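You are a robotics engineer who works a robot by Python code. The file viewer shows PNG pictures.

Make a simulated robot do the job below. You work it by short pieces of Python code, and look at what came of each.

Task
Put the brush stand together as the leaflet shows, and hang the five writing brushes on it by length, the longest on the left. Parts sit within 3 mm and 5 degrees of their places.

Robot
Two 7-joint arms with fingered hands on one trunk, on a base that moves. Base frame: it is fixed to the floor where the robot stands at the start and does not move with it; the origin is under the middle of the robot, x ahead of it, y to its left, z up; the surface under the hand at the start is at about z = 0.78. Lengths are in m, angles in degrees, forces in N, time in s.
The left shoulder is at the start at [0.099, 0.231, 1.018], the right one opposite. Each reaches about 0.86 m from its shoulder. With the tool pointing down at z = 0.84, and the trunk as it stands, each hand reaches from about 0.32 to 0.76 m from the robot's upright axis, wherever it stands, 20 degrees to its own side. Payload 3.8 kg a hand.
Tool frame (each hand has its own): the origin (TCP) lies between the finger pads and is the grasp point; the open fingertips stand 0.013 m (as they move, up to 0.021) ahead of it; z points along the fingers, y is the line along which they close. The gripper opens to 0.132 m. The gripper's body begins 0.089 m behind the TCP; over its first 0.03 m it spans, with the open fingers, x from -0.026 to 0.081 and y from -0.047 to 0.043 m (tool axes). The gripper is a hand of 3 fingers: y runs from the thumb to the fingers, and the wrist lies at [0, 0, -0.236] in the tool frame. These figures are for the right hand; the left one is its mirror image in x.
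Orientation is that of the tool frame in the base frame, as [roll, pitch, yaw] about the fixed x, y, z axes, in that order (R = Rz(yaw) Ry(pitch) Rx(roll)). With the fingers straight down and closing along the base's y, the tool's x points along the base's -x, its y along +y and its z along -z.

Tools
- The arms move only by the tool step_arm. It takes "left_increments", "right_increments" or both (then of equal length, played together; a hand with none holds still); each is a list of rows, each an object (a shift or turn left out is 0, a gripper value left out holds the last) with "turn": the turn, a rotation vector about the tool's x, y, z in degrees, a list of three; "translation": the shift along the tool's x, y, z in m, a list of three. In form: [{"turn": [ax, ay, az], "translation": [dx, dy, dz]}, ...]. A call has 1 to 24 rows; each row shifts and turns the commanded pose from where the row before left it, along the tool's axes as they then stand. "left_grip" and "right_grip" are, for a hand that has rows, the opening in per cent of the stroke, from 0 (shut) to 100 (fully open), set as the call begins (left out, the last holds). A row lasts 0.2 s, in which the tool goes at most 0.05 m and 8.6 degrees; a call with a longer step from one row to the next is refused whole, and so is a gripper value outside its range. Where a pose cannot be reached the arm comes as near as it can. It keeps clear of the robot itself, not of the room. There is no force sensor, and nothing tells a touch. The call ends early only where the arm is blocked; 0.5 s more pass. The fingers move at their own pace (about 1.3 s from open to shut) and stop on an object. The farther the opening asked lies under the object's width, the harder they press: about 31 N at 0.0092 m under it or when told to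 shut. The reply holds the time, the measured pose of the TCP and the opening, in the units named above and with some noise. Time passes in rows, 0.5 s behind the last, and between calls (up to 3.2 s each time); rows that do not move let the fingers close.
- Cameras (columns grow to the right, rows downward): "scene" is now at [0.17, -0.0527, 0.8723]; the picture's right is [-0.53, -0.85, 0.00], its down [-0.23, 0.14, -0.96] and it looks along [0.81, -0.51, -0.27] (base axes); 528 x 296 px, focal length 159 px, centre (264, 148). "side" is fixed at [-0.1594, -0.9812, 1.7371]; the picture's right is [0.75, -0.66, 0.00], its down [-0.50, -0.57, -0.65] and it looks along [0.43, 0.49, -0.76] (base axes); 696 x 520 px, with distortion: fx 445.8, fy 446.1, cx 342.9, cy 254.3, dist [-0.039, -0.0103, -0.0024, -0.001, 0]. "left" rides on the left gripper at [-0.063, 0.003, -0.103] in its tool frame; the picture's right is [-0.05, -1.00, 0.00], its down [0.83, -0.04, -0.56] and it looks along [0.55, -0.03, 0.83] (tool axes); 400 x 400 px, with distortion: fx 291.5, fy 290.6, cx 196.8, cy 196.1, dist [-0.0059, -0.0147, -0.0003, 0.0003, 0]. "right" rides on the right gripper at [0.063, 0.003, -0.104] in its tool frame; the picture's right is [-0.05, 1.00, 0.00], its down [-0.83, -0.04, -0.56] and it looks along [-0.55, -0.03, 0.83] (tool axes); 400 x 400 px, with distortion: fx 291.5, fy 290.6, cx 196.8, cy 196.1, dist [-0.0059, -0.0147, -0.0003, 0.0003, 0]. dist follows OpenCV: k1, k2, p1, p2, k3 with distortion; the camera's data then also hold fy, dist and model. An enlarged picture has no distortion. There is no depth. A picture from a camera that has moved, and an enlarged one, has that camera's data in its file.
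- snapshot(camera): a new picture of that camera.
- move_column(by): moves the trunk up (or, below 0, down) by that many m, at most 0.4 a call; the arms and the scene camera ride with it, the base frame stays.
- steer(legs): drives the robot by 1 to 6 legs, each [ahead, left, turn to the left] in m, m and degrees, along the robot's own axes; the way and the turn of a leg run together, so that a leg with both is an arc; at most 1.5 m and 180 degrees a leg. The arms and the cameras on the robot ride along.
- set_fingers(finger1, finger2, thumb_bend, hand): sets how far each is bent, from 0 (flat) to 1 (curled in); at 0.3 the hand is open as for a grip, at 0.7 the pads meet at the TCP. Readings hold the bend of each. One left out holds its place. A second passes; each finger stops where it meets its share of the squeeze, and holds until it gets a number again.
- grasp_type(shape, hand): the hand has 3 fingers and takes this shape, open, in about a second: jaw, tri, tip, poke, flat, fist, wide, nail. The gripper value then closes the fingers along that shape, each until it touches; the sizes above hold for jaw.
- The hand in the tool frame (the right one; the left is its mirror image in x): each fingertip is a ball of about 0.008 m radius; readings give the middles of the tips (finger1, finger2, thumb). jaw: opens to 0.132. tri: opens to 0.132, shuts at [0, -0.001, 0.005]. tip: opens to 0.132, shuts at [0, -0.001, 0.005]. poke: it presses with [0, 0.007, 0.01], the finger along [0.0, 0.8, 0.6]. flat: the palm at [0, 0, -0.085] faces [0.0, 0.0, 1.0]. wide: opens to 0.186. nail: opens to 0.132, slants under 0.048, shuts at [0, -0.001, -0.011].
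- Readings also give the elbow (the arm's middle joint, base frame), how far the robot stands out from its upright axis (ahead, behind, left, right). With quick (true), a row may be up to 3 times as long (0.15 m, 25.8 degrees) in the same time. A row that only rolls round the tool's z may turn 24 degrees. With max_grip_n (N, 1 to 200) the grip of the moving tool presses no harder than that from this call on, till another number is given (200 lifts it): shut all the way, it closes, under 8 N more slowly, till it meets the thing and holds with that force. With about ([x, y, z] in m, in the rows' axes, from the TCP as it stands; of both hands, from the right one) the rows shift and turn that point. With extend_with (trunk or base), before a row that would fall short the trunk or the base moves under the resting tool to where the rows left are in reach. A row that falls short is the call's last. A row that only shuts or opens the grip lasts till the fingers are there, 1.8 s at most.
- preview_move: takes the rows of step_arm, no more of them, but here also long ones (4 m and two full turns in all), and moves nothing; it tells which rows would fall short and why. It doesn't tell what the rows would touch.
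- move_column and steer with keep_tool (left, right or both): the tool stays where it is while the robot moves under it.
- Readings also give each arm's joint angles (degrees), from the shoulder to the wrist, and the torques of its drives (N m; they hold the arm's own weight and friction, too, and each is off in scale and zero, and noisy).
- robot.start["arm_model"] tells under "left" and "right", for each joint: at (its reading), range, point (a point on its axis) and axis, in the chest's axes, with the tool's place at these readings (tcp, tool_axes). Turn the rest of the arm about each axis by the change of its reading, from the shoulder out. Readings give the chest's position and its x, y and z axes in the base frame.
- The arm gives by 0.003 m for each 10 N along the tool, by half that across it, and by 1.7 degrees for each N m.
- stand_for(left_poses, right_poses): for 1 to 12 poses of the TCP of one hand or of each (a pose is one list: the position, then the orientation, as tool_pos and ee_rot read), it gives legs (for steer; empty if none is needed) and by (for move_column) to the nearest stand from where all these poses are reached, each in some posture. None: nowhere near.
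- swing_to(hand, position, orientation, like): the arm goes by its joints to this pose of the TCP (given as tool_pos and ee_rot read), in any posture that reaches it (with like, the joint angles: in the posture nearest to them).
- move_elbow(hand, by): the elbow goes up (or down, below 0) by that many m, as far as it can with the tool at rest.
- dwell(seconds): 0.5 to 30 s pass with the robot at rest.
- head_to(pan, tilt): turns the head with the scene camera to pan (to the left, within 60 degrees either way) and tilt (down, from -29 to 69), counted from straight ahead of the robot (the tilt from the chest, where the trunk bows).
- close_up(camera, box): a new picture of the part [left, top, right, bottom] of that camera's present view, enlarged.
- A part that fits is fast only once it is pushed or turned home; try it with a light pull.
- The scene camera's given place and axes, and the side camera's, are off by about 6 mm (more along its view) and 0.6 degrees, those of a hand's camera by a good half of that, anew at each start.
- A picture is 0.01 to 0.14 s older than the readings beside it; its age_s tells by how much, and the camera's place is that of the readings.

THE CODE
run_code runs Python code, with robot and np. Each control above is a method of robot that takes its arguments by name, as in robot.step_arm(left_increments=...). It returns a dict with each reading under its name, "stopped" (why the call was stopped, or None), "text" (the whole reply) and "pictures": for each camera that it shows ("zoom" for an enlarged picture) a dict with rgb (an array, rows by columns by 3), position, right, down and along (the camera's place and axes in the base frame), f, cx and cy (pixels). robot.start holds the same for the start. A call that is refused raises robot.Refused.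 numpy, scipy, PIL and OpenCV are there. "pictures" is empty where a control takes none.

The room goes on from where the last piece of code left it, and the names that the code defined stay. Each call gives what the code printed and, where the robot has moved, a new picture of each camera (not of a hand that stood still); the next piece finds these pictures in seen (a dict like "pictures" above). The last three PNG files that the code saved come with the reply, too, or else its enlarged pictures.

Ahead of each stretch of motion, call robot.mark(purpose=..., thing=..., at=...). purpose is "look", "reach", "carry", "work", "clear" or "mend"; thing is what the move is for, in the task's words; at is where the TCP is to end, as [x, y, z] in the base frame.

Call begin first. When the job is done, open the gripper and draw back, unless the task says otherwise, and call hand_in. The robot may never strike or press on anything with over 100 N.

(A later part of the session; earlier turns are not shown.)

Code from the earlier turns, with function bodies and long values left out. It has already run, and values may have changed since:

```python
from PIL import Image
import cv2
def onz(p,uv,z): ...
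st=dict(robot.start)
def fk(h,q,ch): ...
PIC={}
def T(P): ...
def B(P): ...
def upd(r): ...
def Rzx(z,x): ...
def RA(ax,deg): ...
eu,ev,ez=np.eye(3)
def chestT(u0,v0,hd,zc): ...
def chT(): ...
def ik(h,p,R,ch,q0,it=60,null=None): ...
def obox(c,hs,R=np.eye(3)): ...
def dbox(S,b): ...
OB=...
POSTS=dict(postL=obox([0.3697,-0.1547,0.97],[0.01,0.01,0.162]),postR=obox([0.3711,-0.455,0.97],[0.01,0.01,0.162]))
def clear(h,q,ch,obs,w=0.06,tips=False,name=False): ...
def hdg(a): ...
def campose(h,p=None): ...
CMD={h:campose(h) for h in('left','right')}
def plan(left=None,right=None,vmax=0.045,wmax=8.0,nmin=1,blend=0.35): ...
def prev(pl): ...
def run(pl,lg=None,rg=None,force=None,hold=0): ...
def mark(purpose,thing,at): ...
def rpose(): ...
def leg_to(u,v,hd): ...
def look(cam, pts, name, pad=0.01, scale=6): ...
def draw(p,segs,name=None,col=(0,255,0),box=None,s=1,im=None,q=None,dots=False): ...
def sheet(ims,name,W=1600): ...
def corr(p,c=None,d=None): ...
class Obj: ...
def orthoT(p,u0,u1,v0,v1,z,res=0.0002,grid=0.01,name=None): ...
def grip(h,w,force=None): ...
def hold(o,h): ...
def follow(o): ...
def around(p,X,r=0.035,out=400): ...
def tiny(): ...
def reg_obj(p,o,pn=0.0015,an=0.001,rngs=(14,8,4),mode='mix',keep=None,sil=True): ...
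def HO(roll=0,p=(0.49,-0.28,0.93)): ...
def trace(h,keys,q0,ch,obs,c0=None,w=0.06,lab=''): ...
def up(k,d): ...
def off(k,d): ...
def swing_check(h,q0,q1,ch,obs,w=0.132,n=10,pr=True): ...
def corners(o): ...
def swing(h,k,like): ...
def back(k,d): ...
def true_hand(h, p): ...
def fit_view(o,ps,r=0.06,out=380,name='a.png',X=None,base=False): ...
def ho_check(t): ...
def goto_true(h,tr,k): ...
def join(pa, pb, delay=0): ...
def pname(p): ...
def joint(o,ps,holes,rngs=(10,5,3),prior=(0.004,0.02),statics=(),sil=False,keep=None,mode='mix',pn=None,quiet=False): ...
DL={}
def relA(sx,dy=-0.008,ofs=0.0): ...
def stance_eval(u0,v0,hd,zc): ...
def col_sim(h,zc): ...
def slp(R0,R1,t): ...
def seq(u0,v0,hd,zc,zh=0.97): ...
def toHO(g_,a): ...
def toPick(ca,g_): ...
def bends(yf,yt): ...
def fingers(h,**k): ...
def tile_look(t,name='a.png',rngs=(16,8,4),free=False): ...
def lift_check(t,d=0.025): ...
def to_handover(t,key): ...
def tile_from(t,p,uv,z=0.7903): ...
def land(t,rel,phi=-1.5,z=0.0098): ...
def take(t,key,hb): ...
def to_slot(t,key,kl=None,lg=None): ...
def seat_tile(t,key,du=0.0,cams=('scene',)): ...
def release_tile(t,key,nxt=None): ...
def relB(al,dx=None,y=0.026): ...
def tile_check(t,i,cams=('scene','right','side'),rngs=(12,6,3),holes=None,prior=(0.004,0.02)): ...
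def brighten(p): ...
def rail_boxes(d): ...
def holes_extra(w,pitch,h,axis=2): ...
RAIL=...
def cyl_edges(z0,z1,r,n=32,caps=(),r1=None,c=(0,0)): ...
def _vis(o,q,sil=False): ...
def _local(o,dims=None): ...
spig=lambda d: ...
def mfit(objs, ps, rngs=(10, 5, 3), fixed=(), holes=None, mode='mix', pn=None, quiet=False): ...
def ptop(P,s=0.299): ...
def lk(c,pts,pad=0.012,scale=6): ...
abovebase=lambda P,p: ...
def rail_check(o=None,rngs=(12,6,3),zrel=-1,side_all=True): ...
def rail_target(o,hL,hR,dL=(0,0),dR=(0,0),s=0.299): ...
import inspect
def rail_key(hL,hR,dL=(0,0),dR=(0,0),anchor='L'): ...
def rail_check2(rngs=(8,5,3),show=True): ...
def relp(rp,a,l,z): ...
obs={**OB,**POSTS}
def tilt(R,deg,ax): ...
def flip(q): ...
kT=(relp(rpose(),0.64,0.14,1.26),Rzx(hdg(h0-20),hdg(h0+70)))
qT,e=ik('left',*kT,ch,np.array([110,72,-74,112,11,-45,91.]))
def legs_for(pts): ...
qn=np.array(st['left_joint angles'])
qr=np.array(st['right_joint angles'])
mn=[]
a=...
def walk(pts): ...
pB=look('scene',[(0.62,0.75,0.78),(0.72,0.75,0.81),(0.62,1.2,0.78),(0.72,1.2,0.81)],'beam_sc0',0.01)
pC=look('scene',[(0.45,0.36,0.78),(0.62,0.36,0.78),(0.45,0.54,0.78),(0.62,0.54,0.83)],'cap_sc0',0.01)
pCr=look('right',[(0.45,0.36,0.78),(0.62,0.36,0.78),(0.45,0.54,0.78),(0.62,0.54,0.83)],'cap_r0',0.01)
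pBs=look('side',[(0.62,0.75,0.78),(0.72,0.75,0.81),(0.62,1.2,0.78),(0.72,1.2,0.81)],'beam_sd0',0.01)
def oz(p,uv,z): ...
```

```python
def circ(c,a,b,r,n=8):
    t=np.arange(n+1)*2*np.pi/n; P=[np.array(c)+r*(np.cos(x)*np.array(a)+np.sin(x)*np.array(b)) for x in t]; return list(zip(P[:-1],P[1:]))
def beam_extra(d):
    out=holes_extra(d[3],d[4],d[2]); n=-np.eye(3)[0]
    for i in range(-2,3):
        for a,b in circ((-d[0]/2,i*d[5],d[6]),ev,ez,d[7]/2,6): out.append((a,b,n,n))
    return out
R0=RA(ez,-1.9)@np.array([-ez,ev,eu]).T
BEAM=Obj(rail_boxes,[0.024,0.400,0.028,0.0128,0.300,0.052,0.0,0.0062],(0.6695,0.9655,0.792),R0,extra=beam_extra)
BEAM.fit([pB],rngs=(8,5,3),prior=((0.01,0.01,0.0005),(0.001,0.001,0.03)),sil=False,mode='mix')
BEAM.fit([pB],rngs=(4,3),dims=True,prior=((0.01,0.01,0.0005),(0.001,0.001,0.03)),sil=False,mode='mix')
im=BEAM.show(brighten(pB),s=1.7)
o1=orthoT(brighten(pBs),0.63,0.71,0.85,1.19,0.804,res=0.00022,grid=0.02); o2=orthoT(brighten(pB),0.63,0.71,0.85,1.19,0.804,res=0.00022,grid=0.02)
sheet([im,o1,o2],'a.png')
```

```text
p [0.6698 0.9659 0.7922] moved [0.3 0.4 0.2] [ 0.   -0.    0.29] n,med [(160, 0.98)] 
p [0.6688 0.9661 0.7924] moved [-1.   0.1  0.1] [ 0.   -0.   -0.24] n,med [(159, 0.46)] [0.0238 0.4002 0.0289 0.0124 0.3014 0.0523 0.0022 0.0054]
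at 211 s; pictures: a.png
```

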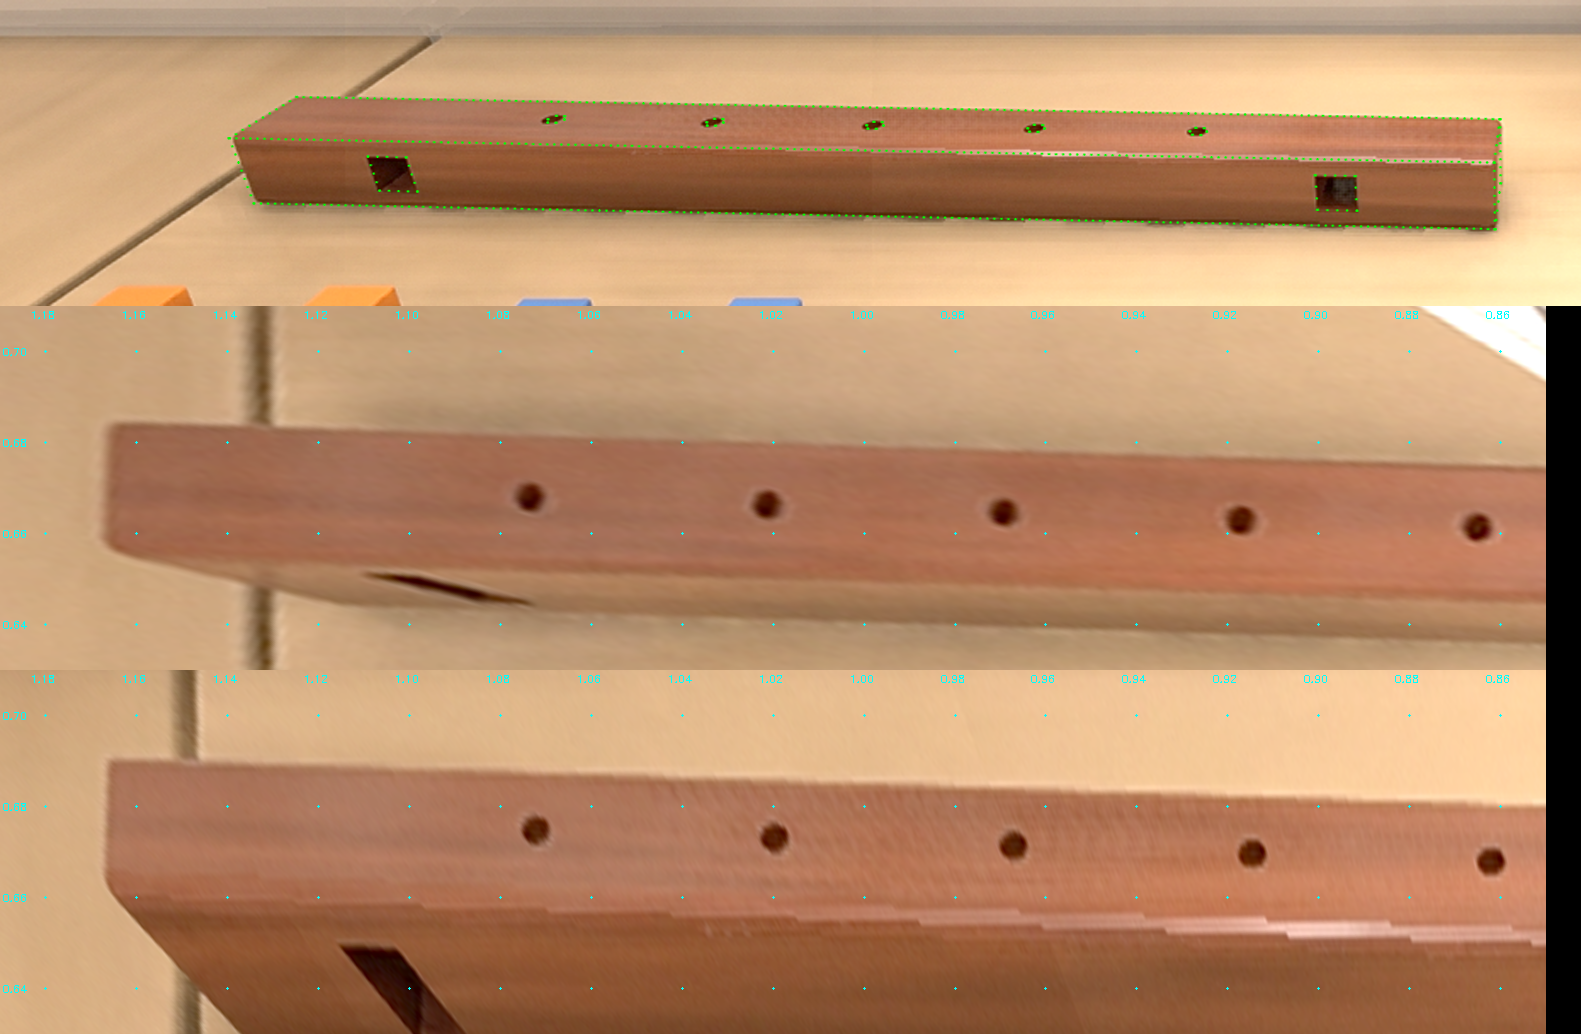

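```python
BEAM.dims=np.array([0.024,0.400,0.030,0.0125,0.300,0.052,0.0,0.0058]); BEAM.p=np.array([0.668,0.9665,0.792])
p=pC
print('cap base',oz(p,(286,205),0.78),'tip',[oz(p,(301,146),z) for z in(0.808,0.813)])
print('plate corner',oz(p,(201,174),0.79),oz(p,(201,174),0.794),'rack',oz(p,(312,277),0.78),oz(p,(327,226),0.80),'axle',oz(p,(365,219),0.803),'bearing',oz(p,(430,188),0.787),'leaf',oz(p,(300,142),0.78))
k=dict(box=[225,125,365,245],s=7)
im=draw(p,[],**k)
pl_=lk('scene',[(0.604,-0.35,0.78)],0.01) if False else None
q=PIC['leafX']; im2=draw(q,[],box=[380,232,425,278],s=16)
sheet([im,im2],'a.png',1750); print(T(p['position']),p['f'])
```

```text
cap base [0.5516 0.4467 0.78  ] tip [array([0.556 , 0.4458, 0.808 ]), array([0.5488, 0.4521, 0.813 ])]
plate corner [0.5602 0.4816 0.79  ] [0.5548 0.4857 0.794 ] rack [0.5068 0.4658 0.78  ] [0.5132 0.4617 0.8   ] axle [0.5139 0.4474 0.803 ] bearing [0.5549 0.3836 0.787 ] leaf [0.5997 0.4084 0.78  ]
[0.2144 0.7485 1.0439] 952.1999999999999
at 211 s; pictures: a.png
```

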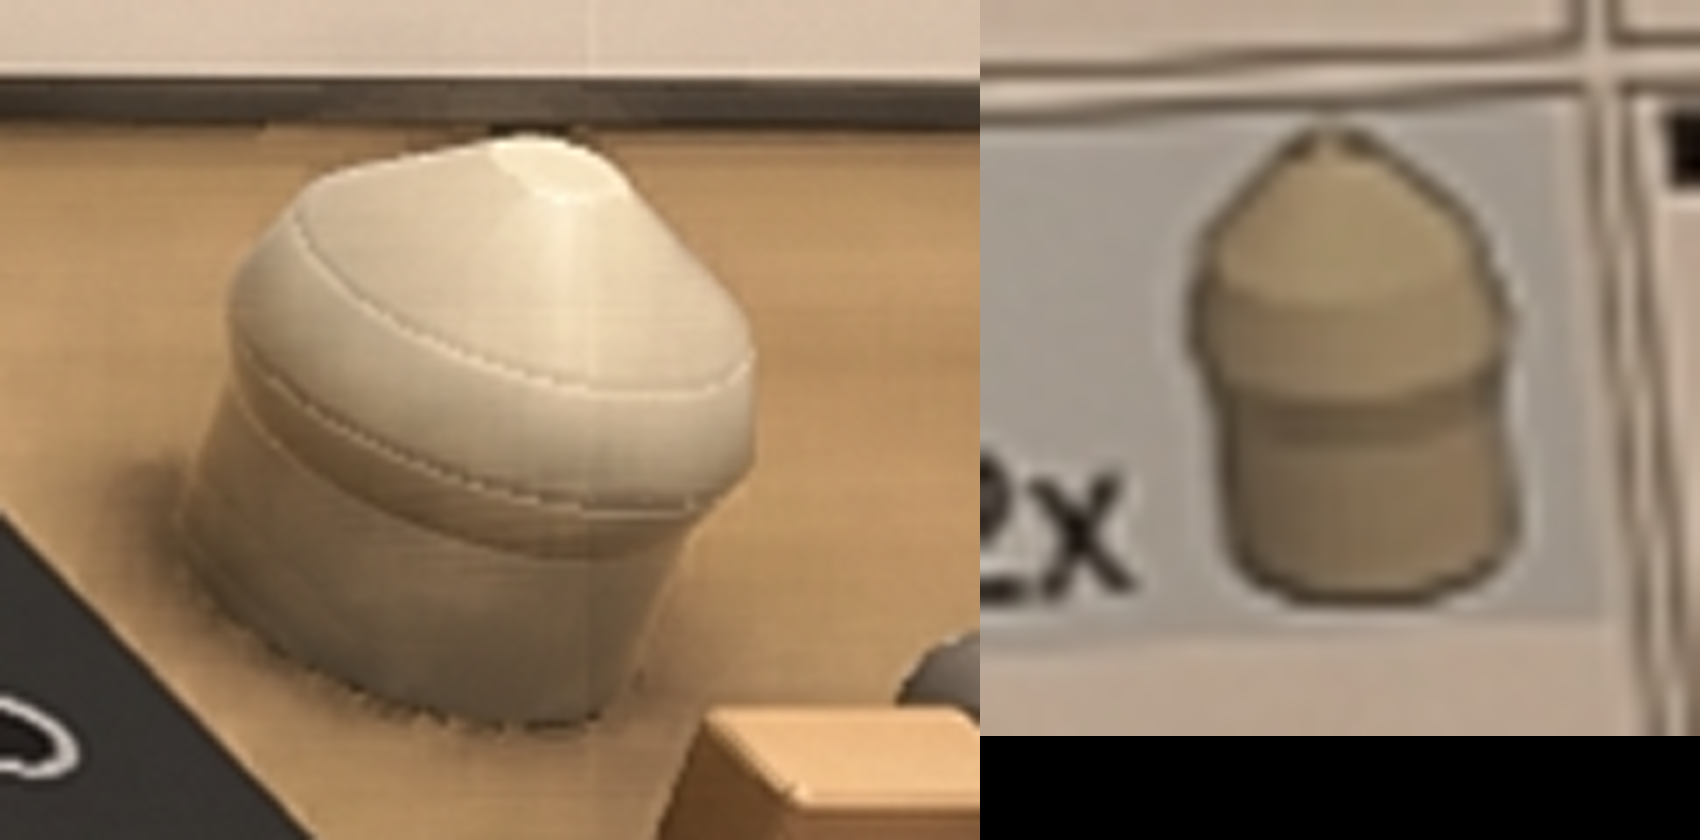

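```python
def cap_extra(d):
    r0,z1,r1,z2,r2,z3,r3,z4=d
    return cyl_edges(0,z1,r0,caps=(-1,))+cyl_edges(z1,z2,r0,r1=r1)+cyl_edges(z2,z3,r1,r1=r2,caps=(-1,1))+cyl_edges(z3,z4,r2,r1=r3,caps=(1,))
nobox=lambda d:[]
CAP2=Obj(nobox,[0.011,0.015,0.0125,0.019,0.0105,0.026,0.003,0.034],(0.5505,0.4485,0.78),np.eye(3),extra=cap_extra)
try:
    CAP2.fit([pC],rngs=(6,4,3),prior=((0.01,0.01,0.0001),(0.0001,0.0001,0.0001)),sil=True,mode='mix')
    CAP2.fit([pC],rngs=(3,2),dims=True,prior=((0.01,0.01,0.0001),(0.0001,0.0001,0.0001)),sil=True,mode='mix')
except Exception as e:
    import traceback; traceback.print_exc()
im=CAP2.show(pC,box=[225,125,365,245],s=7); Image.fromarray(im).save('a.png')
```

```text
p [0.5464 0.452  0.78  ] moved [-4.1  3.5  0. ] [-0. -0.  0.] n,med [(93, 0.74)] 
p [0.547 0.452 0.78 ] moved [ 0.6 -0.1  0. ] [ 0. -0.  0.] n,med [(94, 0.43)] [0.0116 0.0145 0.0131 0.0191 0.0109 0.0261 0.0027 0.0337]
at 211 s; pictures: a.png
```

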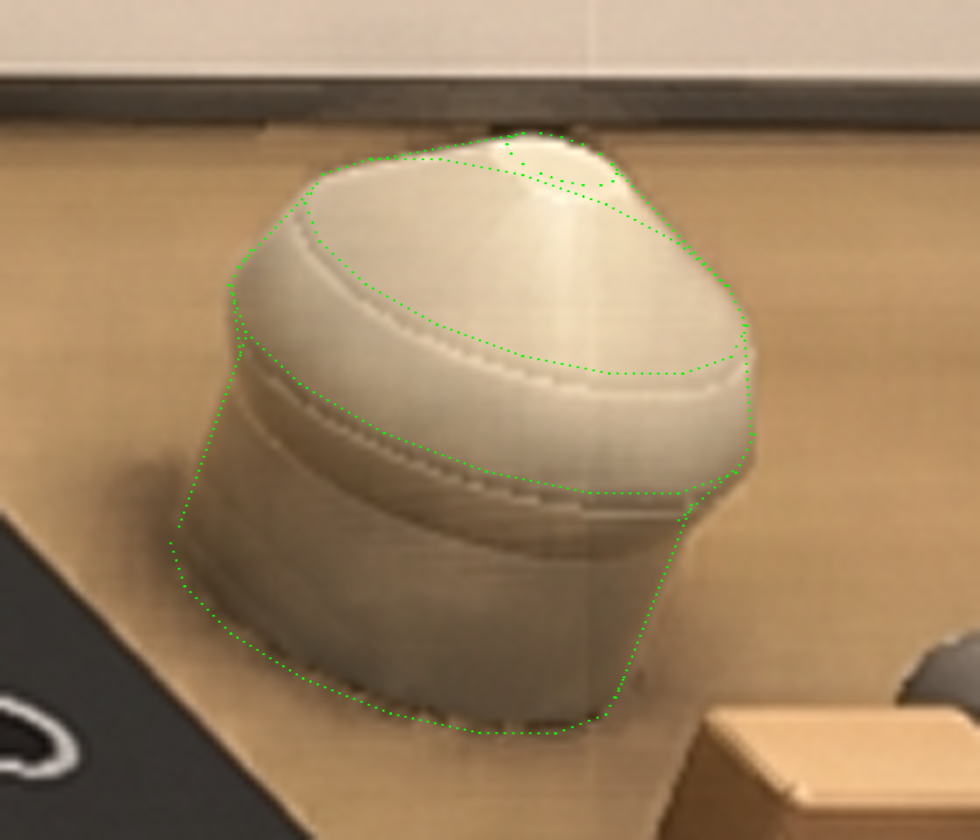

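```python
OB['plate']=obox((0.418,0.66,0.786),(0.14,0.178,0.006)); OB['rollers']=obox((0.39,0.395,0.795),(0.127,0.07,0.02))
OB['brackets']=obox((0.36,1.0,0.83),(0.10,0.16,0.05)); OB['blocks']=obox((0.54,0.98,0.795),(0.03,0.11,0.02))
ur,vr,hd=rpose(); ch2=chestT(ur,vr,hd,1.02); dz=1.02-chT()[0][2]
cl=up(CMD['left'],dz); cr=up(CMD['right'],dz)
qa,e=ik('left',*cl,ch2,st['left_joint angles']); qr,e2=ik('right',*cr,ch2,st['right_joint angles']); print(qa.round(),e,qr.round(),e2)
RB=Rzx(-ez,BEAM.R[:,1]); kB=(np.array([BEAM.p[0],BEAM.p[1],0.7995]),RB)
qb=trace('left',[up(kB,0.085),kB],qa,ch2,OB,cl,0.06,'pick')
RC=Rzx(-ez,hdg(180)); kC=(np.array([0.547,0.450,0.799]),RC)
qc=trace('right',[up(kC,0.06),kC],qr,ch2,{k:v for k,v in OB.items() if k not in('table',)},cr,0.03,'cap')
tiny()
```

```text
[112.  84. -63. 126.  19. -49.  84.] 1.0482862825325377e-05 [144.  97. -64. 129. -72.  99. 102.] 4.534195136381383e-06
pick left 15 rows q [117  54 -83  62  98 -86  32] elb [0.4  1.11 1.05] min clear 47 blocks @14 end 47 margin 18 jump 11 err 0.0
cap right 11 rows q [115  81 -86 100 -81  81 133] elb [0.31 0.27 1.08] min clear 33 rollers @10 end 33 margin 15 jump 5 err 0.0
at 211 s; pictures: z.png
```

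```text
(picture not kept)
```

```python
def column(zc):
    r=upd(robot.move_column(by=float(zc-chT()[0][2])))
    for h in('left','right'): CMD[h]=campose(h); print(h,CMD[h][0],np.round(st[h+'_joint angles']))
    print('chest',chT()[0].round(3)); return r
mark('reach','top beam',kB[0])
r=column(1.02)
qa=np.array(st['left_joint angles']); qr=np.array(st['right_joint angles'])
kl=[up(kB,0.075)]; kr=[up(kC,0.065)]
trace('left',kl,qa,chT(),OB,w=0.06); trace('right',kr,qr,chT(),OB,w=0.03)
pl=join(plan(left=kl),plan(right=kr))
if prev(pl):
    r=run(pl,lg=0.058,rg=0.031,hold=1)
pl_=look('left',[BEAM.p+(x,y,0.012) for x in(-0.03,0.03) for y in(-0.02,0.2)],'beam_l1',0.005)
pr_=look('right',[CAP2.p+(x,y,0.0) for x in(-0.045,0.045) for y in(-0.045,0.045)],'cap_r1',0.005)
sheet([BEAM.show(pl_,s=0.5),CAP2.show(pr_,s=0.8)],'a.png')
```

```text
left [0.6504 0.8858 1.1173] [ 85.  64. -21. 124.  27. -61.  52.]
right [0.4302 0.4967 1.0645] [117.  88. -28. 128. -75. 112. 106.]
chest [0.063 0.748 1.016]
 left 13 rows q [ 110   48  -45   60   73 -111   30] elb [0.41 1.09 1.01] min clear 39 brackets @0 end 82 margin 4 jump 9 err 0.0
 right 10 rows q [ 98  78 -48  98 -87 104 135] elb [0.32 0.27 1.03] min clear 79 leaf2 @9 end 79 margin 2 jump 5 err 0.0
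13 rows: every row is in reach
left at [0.6676 0.965  0.8717] err [-0.4 -1.5 -2.8] [-0.43  0.19  0.05] w 0.0575 q [ 112   50  -51   60   79 -107   31] elb [0.413 1.095 1.022]
right at [0.5463 0.4499 0.8635] err [-0.7 -0.1 -0.5] [-0.05  0.21  0.04] w 0.0319 q [103  79 -54  98 -84 101 134] elb [0.32  0.267 1.041]
at 216 s; pictures: scene, right, left, side, a.png
```

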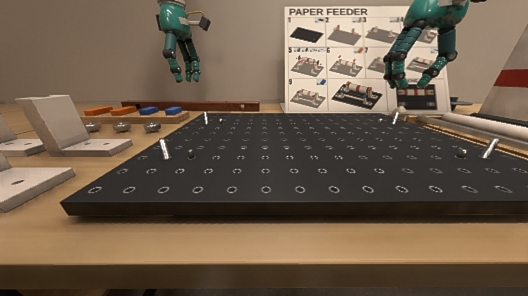

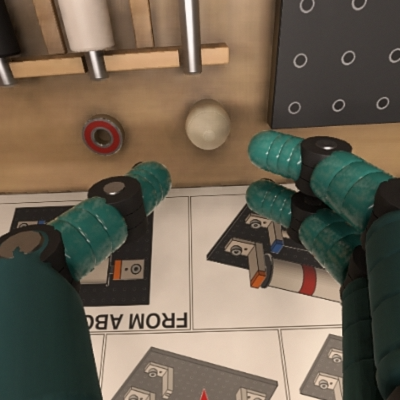

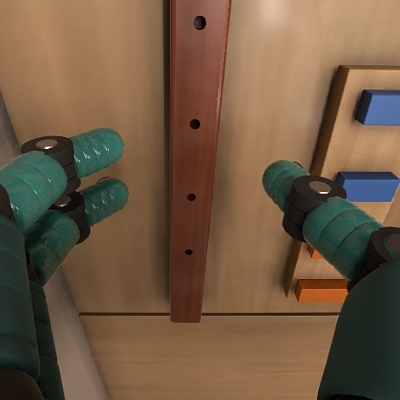

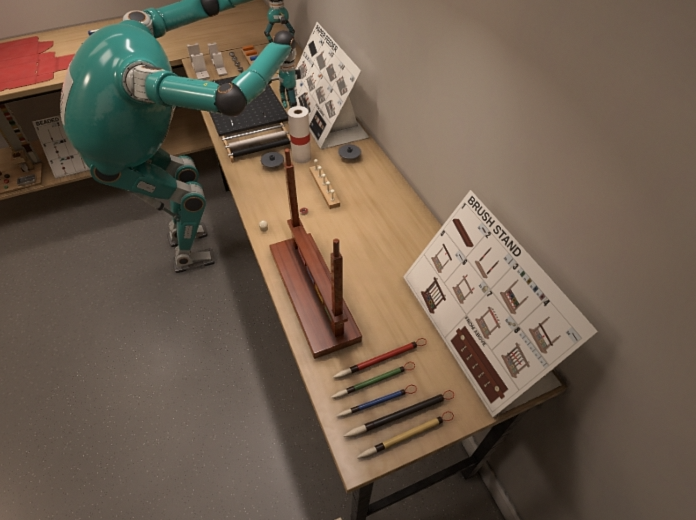

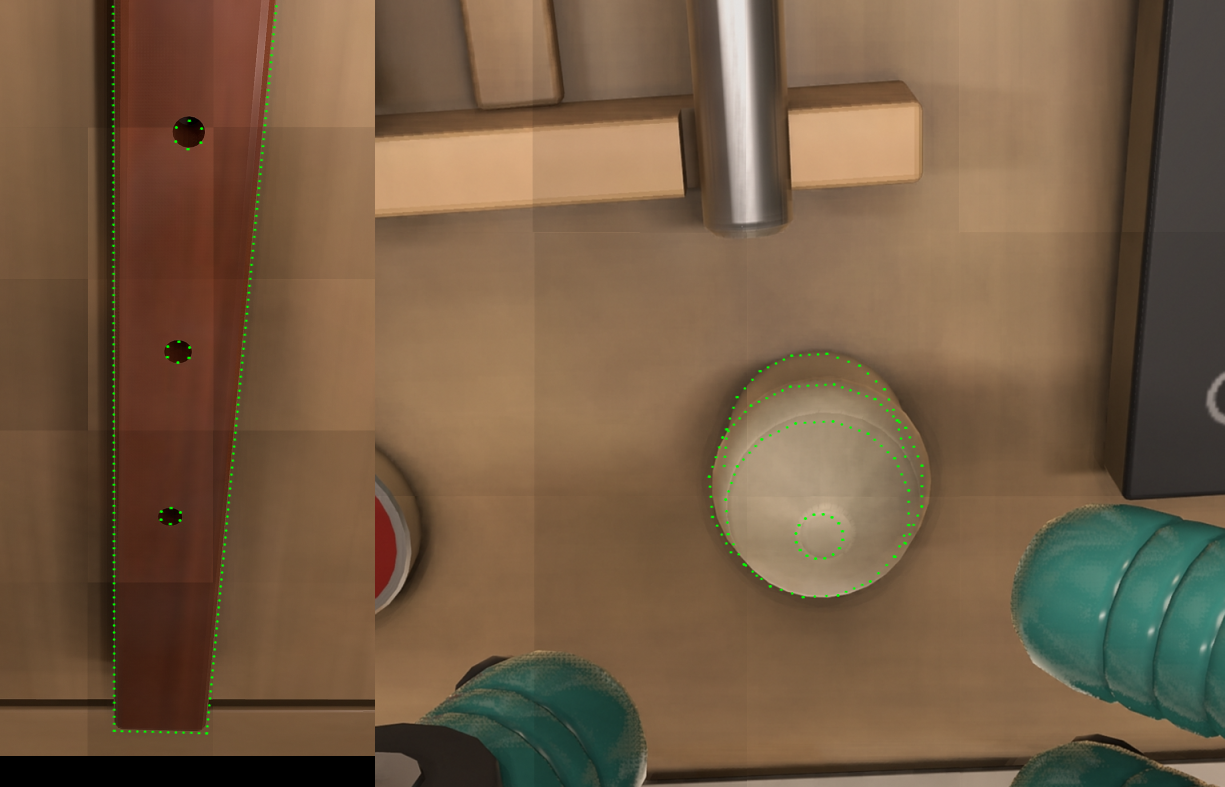

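```python
BEAM.fit([pl_],rngs=(10,5,3),prior=((0.005,0.005,0.0005),(0.001,0.001,0.03)),sil=False,mode='mix')
CAP2.fit([pr_],rngs=(14,8,4),prior=((0.01,0.01,0.0001),(0.0001,0.0001,0.0001)),sil=True,mode='mix')
print('plate',oz(pr_,((1106-375)/0.8,465/0.8),0.78))
def to_pose(h,k):
    # command that takes the measured hand to k
    c=campose(h); return CMD[h][0]+k[0]-c[0],k[1]@c[1].T@CMD[h][1]
RB=Rzx(-ez,BEAM.R[:,1]); kB=(np.array([BEAM.p[0],BEAM.p[1],0.7985]),RB)
kC=(np.array([CAP2.p[0],CAP2.p[1]-0.001,0.7995]),RC)
kl=to_pose('left',kB); kr=to_pose('right',kC)
kl=(kl[0]-(0,0,0.001),kl[1])
run(plan(left=[up(kl,0.03),kl],right=[up(kr,0.04),kr],vmax=0.02),hold=1)
pl_=look('left',[BEAM.p+(x,y,0.012) for x in(-0.04,0.04) for y in(-0.04,0.2)],'beam_l2',0.005,scale=4)
pr_=look('right',[CAP2.p+(x,y,0.0) for x in(-0.03,0.03) for y in(-0.045,0.045)],'cap_r2',0.005,scale=4)
sheet([BEAM.show(pl_,s=0.5),CAP2.show(pr_,s=0.8)],'a.png')
```

```text
p [0.6684 0.9664 0.7915] moved [ 0.4 -0.1 -0.5] [-0.03  0.   -0.06] n,med [(77, 1.42)] 
p [0.5466 0.4523 0.78  ] moved [-0.4  0.3  0. ] [ 0.  0. -0.] n,med [(124, 1.43)] 
plate [0.5524 0.4918 0.78  ]
left at [0.6683 0.9668 0.7982] err [-0.5 -1.1 -2. ] [-0.21  0.31  0.14] w 0.0575 q [ 105   49  -52   62   76 -101   31] elb [0.408 1.102 0.981]
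right at [0.5482 0.4517 0.7998] err [ 0.9  0.3 -0.2] [-0.09 -0.07  0.08] w 0.0314 q [ 96  78 -56 100 -89  93 135] elb [0.318 0.267 1.02 ]
at 218 s; pictures: scene, right, left, side, a.png
```

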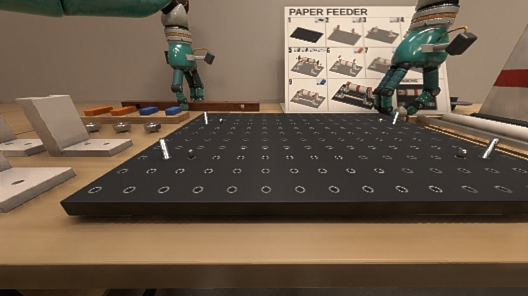

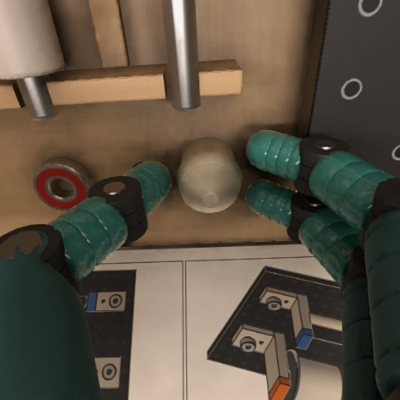

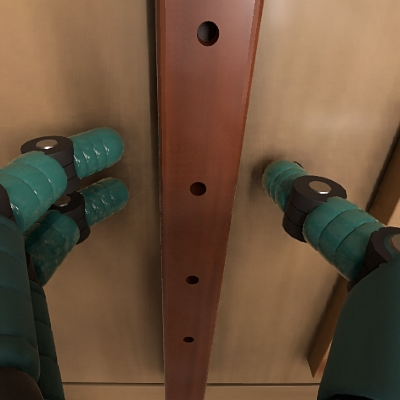

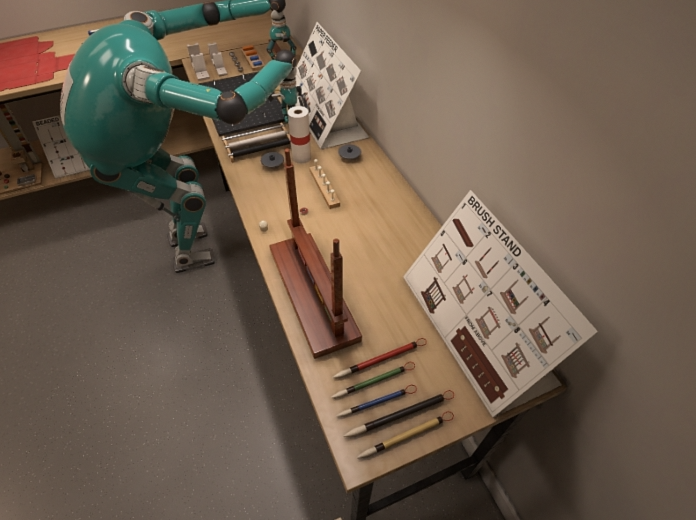

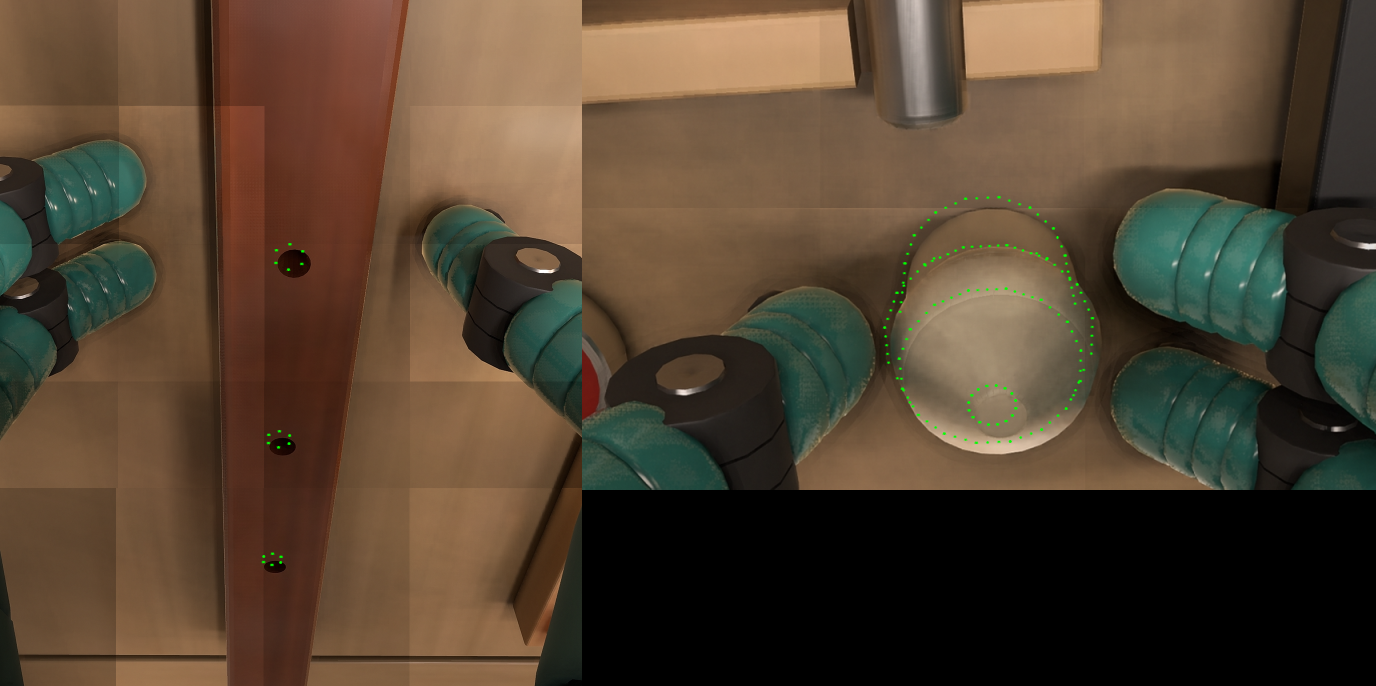

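```python
assert campose('left')[0][2]<0.801 and campose('right')[0][2]<0.802
grip('left',0.0,200); grip('right',0.0,18)
hold(BEAM,'left'); hold(CAP2,'right')
mark('carry','top beam',(0.367,-0.304,1.103))
run(plan(left=[up(CMD['left'],0.06)],right=[up(CMD['right'],0.06)],vmax=0.02),hold=1)
follow(BEAM); follow(CAP2)
pl_=look('left',[BEAM.p+(x,y,0.012) for x in(-0.03,0.03) for y in(-0.06,0.2)],'beam_l3',0.005,scale=4)
pr_=look('right',[CAP2.p+(x,y,0.015) for x in(-0.025,0.025) for y in(-0.03,0.03)],'cap_r3',0.005)
ps_=look('scene',[BEAM.p+(x,y,z) for x in(-0.02,0.02) for y in(-0.21,0.21) for z in(-0.02,0.04)],'beam_sc3',0.005)
pc_=look('scene',[CAP2.p+(x,y,z) for x in(-0.02,0.02) for y in(-0.02,0.02) for z in(-0.01,0.04)],'cap_sc3',0.005)
sheet([BEAM.show(pl_,s=0.4),CAP2.show(pr_,s=0.8),CAP2.show(pc_,**around(pc_,CAP2.p+(0,0,0.015),0.035,500)),BEAM.show(brighten(ps_))],'a.png')
```

```text
left at [0.6681 0.9667 0.7979] err [-0.7 -1.1 -2.4] [-0.2   0.33  0.13] w 0.0256 q [ 105   49  -52   62   76 -101   31] elb [0.407 1.103 0.986]
   tips [[-0.0118, 0.02, 0.0046], [0.0114, 0.0205, 0.0049], [0.0003, -0.0209, 0.0042]]
right at [0.5468 0.4514 0.8001] err [-0.5  0.   0.1] [-0.15  0.02  0.04] w 0.0175 q [ 96  78 -56 100 -89  93 135] elb [0.317 0.263 1.016]
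   tips [[0.0115, 0.0153, 0.0052], [-0.0121, 0.0139, 0.0053], [-0.001, -0.0169, 0.0028]]
left at [0.669  0.9662 0.8572] err [ 0.2 -1.6 -3. ] [-0.39  0.2   0.19] w 0.0254 q [ 110   50  -50   60   77 -107   31] elb [0.413 1.095 1.012]
right at [0.5471 0.4513 0.8606] err [-0.2 -0.   0.5] [-0.03 -0.04  0.13] w 0.0172 q [102  79 -53  98 -85 100 134] elb [0.319 0.267 1.037]
at 223 s; pictures: scene, right, left, side, a.png
```

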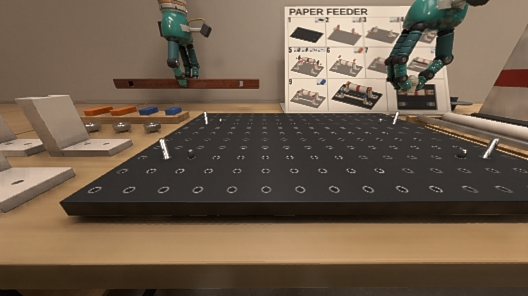

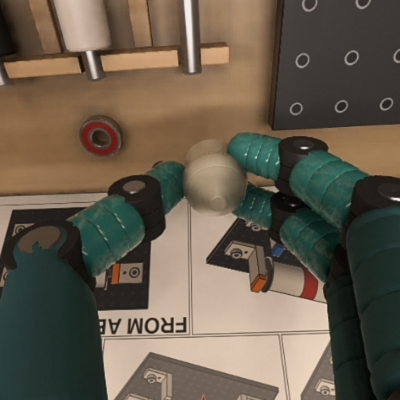

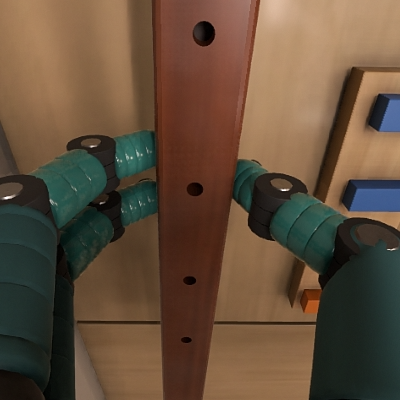

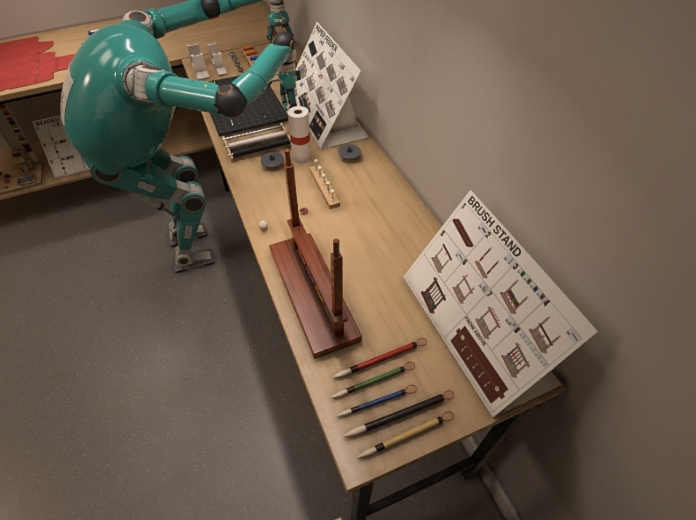

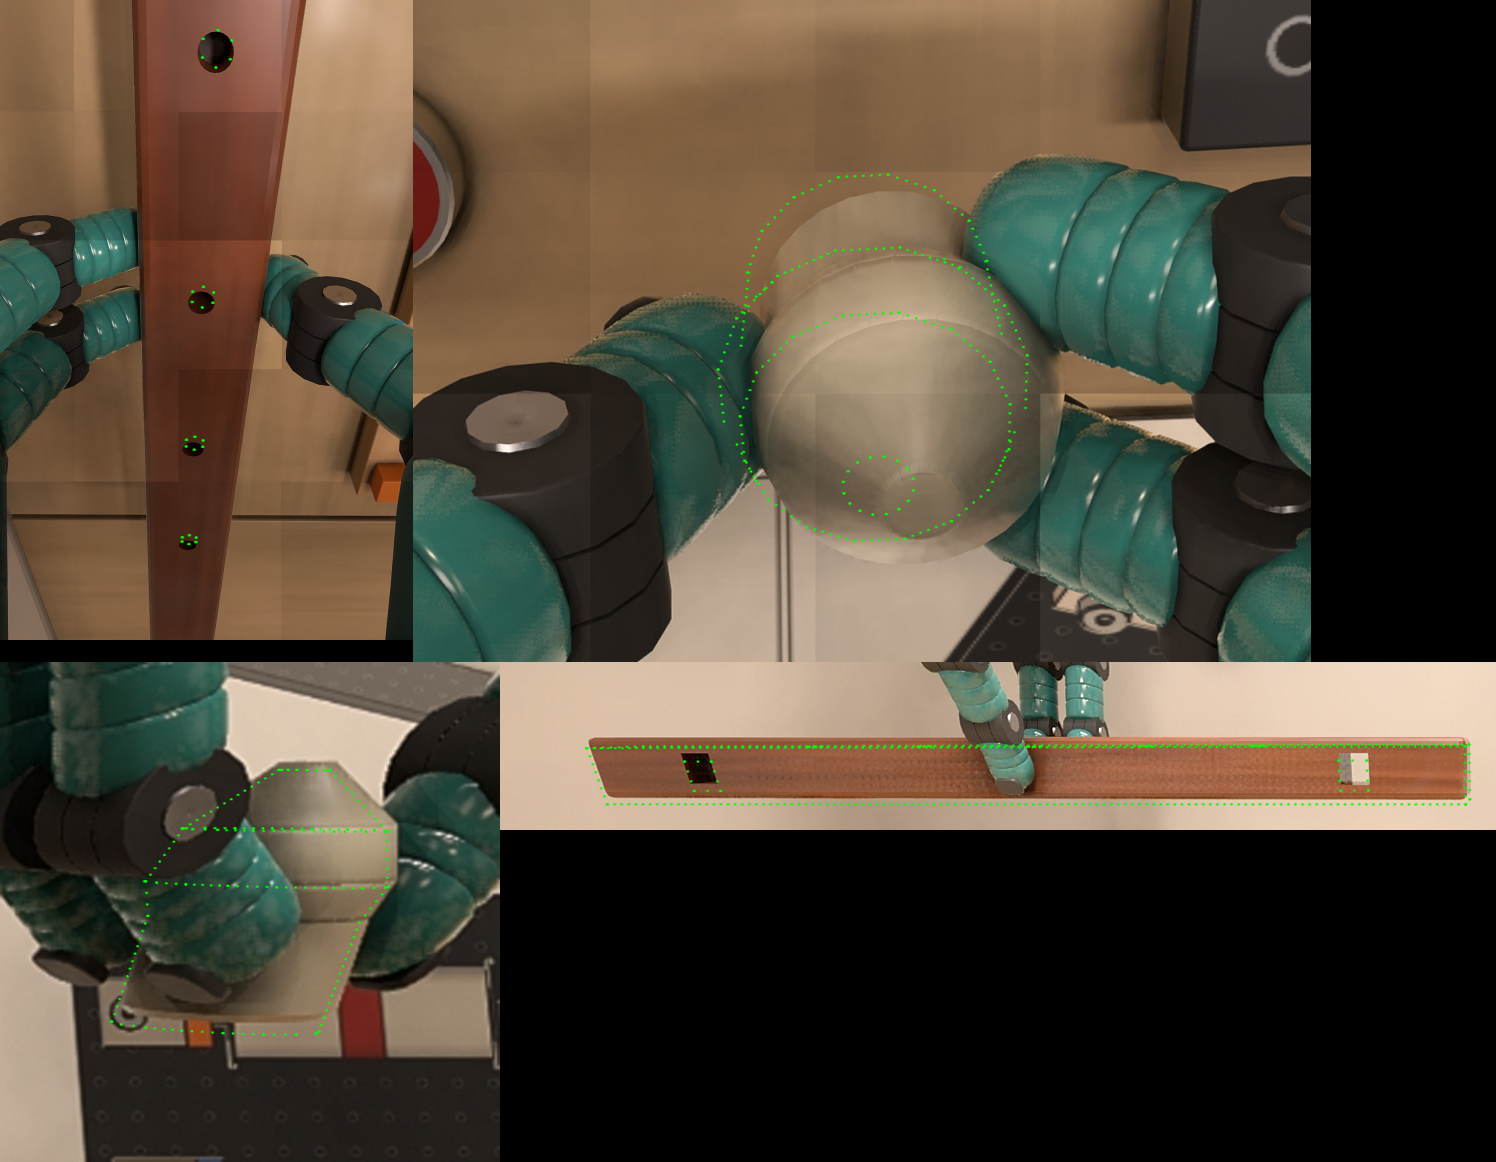

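```python
CAP2.p=CAP2.p+(0.001,0.002,0.001)
CAP2.fit([pr_],rngs=(20,10,5),prior=((0.003,0.003,0.001),(0.05,0.05,0.0001)),sil=True,mode='mix')
CAP2.fit([pr_],rngs=(6,4),dims=True,prior=((0.003,0.003,0.0003),(0.05,0.05,0.0001)),sil=True,mode='mix')
reg_obj(pc_,CAP2,pn=0.002,rngs=(10,5,3))
mfit([(CAP2,0.001,0.05,None,True)],[pr_,pc_],(6,4),pn={'right':(1e-5,1e-5),'scene':(0.002,0.002)})
hold(CAP2,'right'); print(CAP2.rel[0]*1000,CAP2.rel[1][:,2],CAP2.R[:,2])
BEAM.p=BEAM.p+(0,0,0.002)
mfit([(BEAM,0.003,0.03,None,False)],[pl_,ps_],(12,6,3),pn={'left':(1e-5,1e-5),'scene':(0.002,0.002)})
hold(BEAM,'left'); print(BEAM.rel[0]*1000,BEAM.rel[1])
DL.pop('left',None); DL.pop('right',None); DL.pop('scene',None)
sheet([BEAM.show(pl_,s=0.4),CAP2.show(pr_,s=0.8),CAP2.show(pc_,**around(pc_,CAP2.p+(0,0,0.015),0.035,500)),BEAM.show(brighten(ps_))],'a.png')
```

```text
p [0.5469 0.4539 0.8448] moved [-0.9 -0.3  3.3] [-1.7 -2.8 -0. ] n,med [(131, 1.01)] 
p [0.5474 0.454  0.8448] moved [0.5 0.1 0. ] [ 0.06 -0.57  0.  ] n,med [(129, 0.73)] [0.012  0.015  0.0132 0.0184 0.0109 0.0259 0.0027 0.0337]
cam shift [-0.0573 -0.3108  1.1881] [ 0.01  0.   -0.  ] 41 0.9171782379415008
 moved [0. 0. 0.] [ 0.05 -0.03 -0.19];
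   right ['128/0.7'] [-0. -0. -0.] [-0.  0.  0.]
   scene ['42/1.2'] [ 0.  -0.3  1.3] [ 0.    0.   -0.01]
[-0.2508  2.7019 15.7614] [ 0.056   0.0264 -0.9981] [-0.0603  0.0259  0.9978]
 moved [ 0.5 -0.3  0.2] [ 0.04 -0.03 -0.21];
   left ['90/1.2'] [-0. -0.  0.] [0. 0. 0.]
   scene ['156/0.5'] [ 0.4  0.3 -1.1] [-0.03 -0.   -0.01]
[-0.8808  0.5354  4.0927] [[-0.0035  1.     -0.0054]
 [ 0.0025  0.0054  1.    ]
 [ 1.      0.0035 -0.0025]]
at 223 s; pictures: a.png
```

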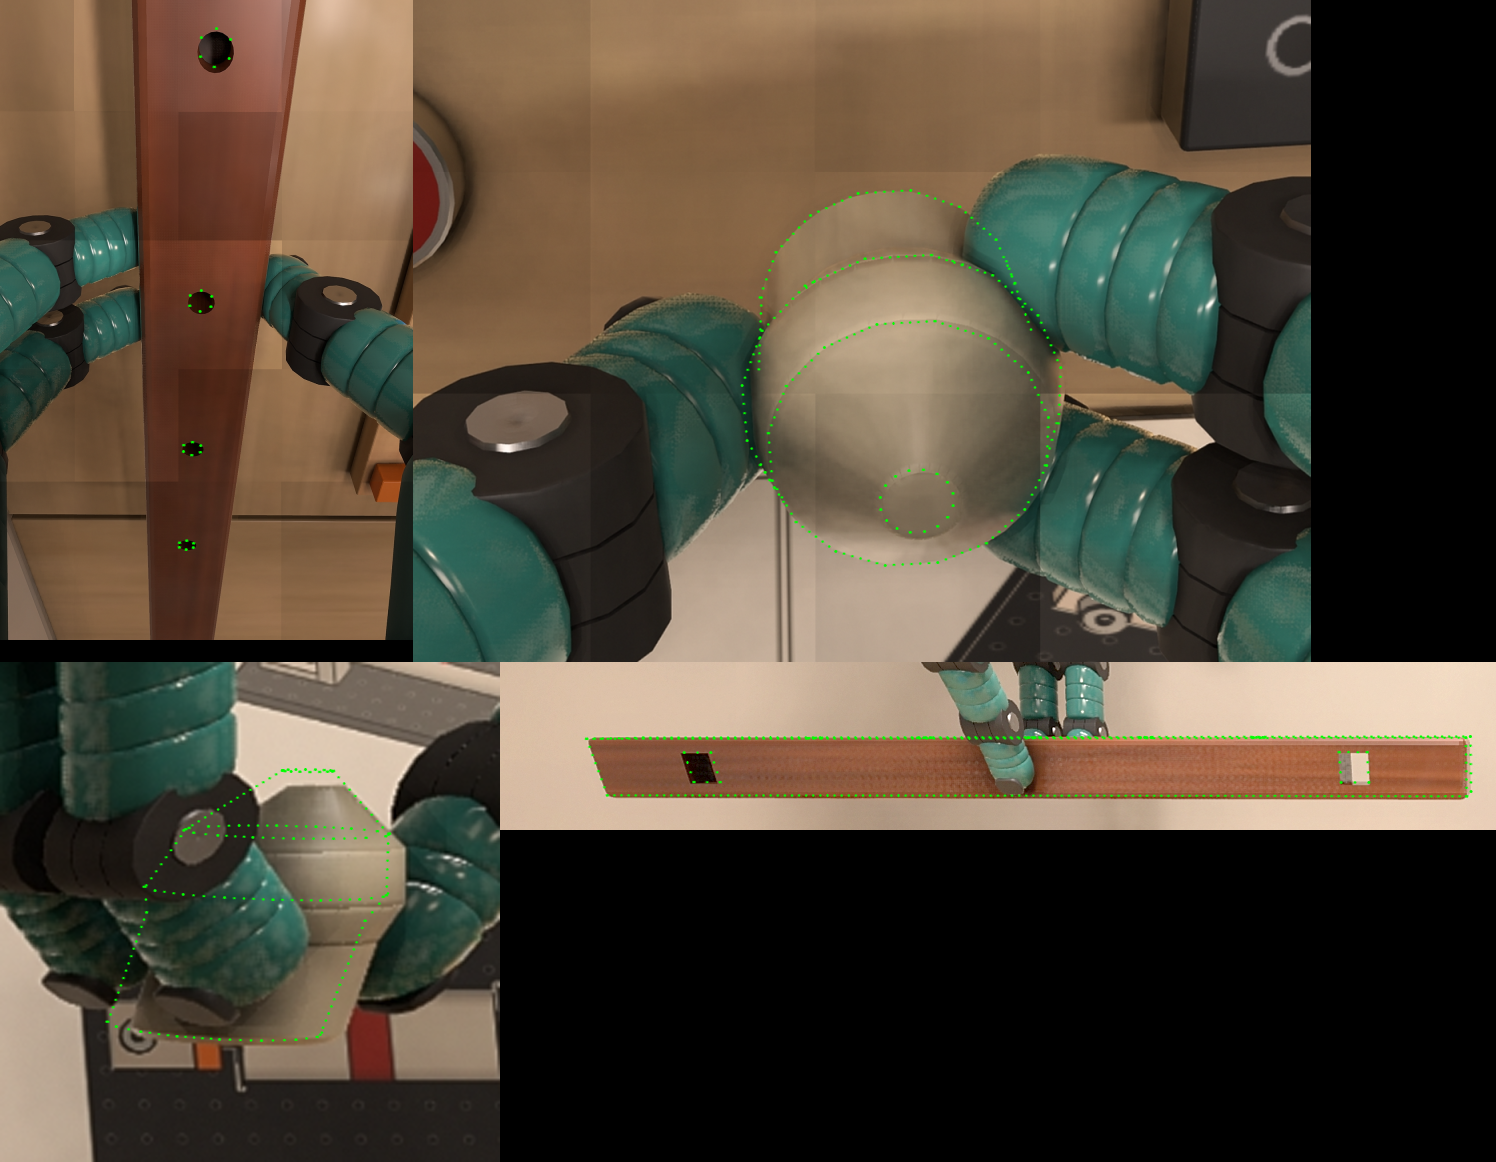

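```python
CAP2.p=CAP2.p+(0.0012,0,-0.0025); CAP2.R=RA(ev,1.5)@CAP2.R; hold(CAP2,'right')
rp=rpose(); ch=chT(); qL=np.array(st['left_joint angles']); qR=np.array(st['right_joint angles'])
kH=(relp(rp,0.585,0.12,1.20),Rzx(eu,ev))
kM=(np.array([0.635,0.955,1.0]),RA(ev,-35)@CMD['left'][1])
kl=[kM,kH]
qc=trace('left',kl,qL,ch,OB,w=0.03)
kr=[up(CMD['right'],0.04),(relp(rp,0.44,-0.27,0.98),CMD['right'][1])]
qd=trace('right',kr,qR,ch,OB,w=0.02)
def obj_clear(o,poses,obs,half):
    out=[]
    for p,R in poses:
        c=p+R@o.rel[0]; Ro=R@o.rel[1]; S=np.array([np.r_[c+Ro[:,1]*t,0.02] for t in np.linspace(-half,half,21)])
        d={k:dbox(S,b).min() for k,b in obs.items()}; k=min(d,key=d.get); out.append((round(d[k]*1000),k))
    return out
pl=join(plan(left=kl),plan(right=kr)); print(obj_clear(BEAM,pl['left'],OB,0.19)); prev(pl)
for rp3 in((-0.22,-0.42,0),(-0.24,-0.38,0)):
    ch3=chestT(*rp3,1.016); k0=(relp(rp3,0.585,0.12,1.20),Rzx(eu,ev)); kp=(np.array([0.366,-0.304,1.103]),Rzx(eu,ev))
    trace('left',[up(kp,0.05),kp],qc,ch3,{**OB,**POSTS},k0,0.03,str(rp3))
a=rp; mn=[]; W=[(-0.28,0.45,0),(-0.28,-0.30,0),(-0.23,-0.41,0)]
for b in W:
    for t in np.linspace(0,1,12):
        x=np.array(a)+(np.array(b)-np.array(a))*t; chx=chestT(*x,1.016); ob={**OB,**POSTS}
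        mn.append((clear('left',qc,chx,ob,0.03,True,True),clear('right',qd,chx,ob,0.02,True,True),obj_clear(BEAM,[fk('left',qc,chx)[:2]],ob,0.19)[0]))
    a=b
print([min(m[i] for m in mn) for i in range(3)])
tiny()
```

```text
left 13 rows q [122  63 -46 128  26 -99  71] elb [0.38 1.15 1.09] min clear 87 brackets @0 end 124 margin 8 jump 11 err 0.1
 right 6 rows q [113  86 -46 112 -68 113 151] elb [0.29 0.26 1.09] min clear 86 leaf2 @0 end 157 margin 2 jump 5 err 0.0
[(59, 'leaf2'), (56, 'leaf2'), (57, 'leaf2'), (63, 'leaf2'), (71, 'leaf2'), (80, 'leaf2'), (91, 'leaf2'), (104, 'leaf2'), (120, 'leaf2'), (138, 'leaf2'), (159, 'leaf2'), (177, 'leaf2'), (186, 'leaf2')]
13 rows: every row is in reach
(-0.22, -0.42, 0) left 3 rows q [110  62 -54 135  13 -99  79] elb [ 0.15 -0.01  1.04] min clear 105 postR @2 end 105 margin 8 jump 5 err 0.0
(-0.24, -0.38, 0) left 5 rows q [ 113   55  -57  128   10 -100   79] elb [ 0.15 -0.01  1.04] min clear 105 postR @4 end 105 margin 15 jump 4 err 0.0
[(np.float64(0.07003196363485495), 'postL'), (np.float64(0.14081885824299673), 'roll'), (56, 'postR')]
at 223 s; pictures: scene, side, z.png
```

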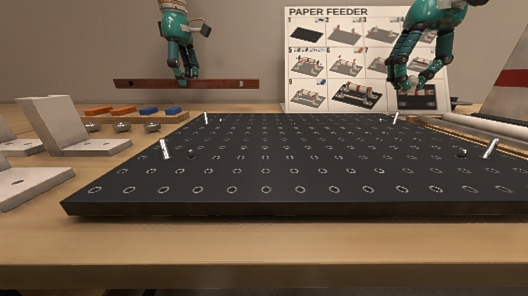

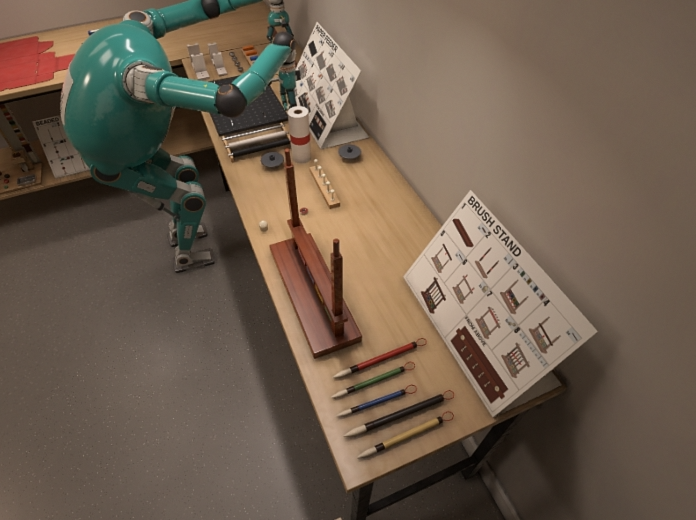

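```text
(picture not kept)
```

```python
kr=[up(CMD['right'],0.03),(relp(rp,0.45,-0.27,0.935),RA(ev,-12)@CMD['right'][1])]
qd=trace('right',kr,qR,ch,OB,w=0.02)
pl=join(plan(left=kl,vmax=0.04,wmax=7),plan(right=kr))
r=run(pl)
assert not r.get('stopped') and st['left_gripper_width']>0.02 and st['right_gripper_width']>0.012
r=walk([(-0.28,0.47,0),(-0.28,-0.28,0),(-0.235,-0.39,0)])
upd(robot.head_to(pan=8,tilt=-25))
follow(BEAM); print(BEAM.p)
tiny()
```

```text
right 5 rows q [105  93 -45 125 -78  98 151] elb [0.26 0.23 1.08] min clear 86 leaf2 @0 end 144 margin 12 jump 10 err 0.0
left at [0.5985 0.867  1.1976] err [ 2.7 -0.9 -2.4] [-0.06  0.29 -0.12] w 0.0254 q [122  63 -48 127  26 -98  72] elb [0.377 1.147 1.098]
right at [0.4607 0.4762 0.9337] err [-0.1 -1.6 -1.3] [-0.06  0.25  0.15] w 0.0174 q [107  93 -47 125 -78  98 151] elb [0.257 0.233 1.084]
robot [-0.227 -0.395  0.1  ] chest [-0.175 -0.402  1.015]
[ 0.3611 -0.2803  1.1973]
at 238 s; pictures: scene, right, left, side, z.png
```

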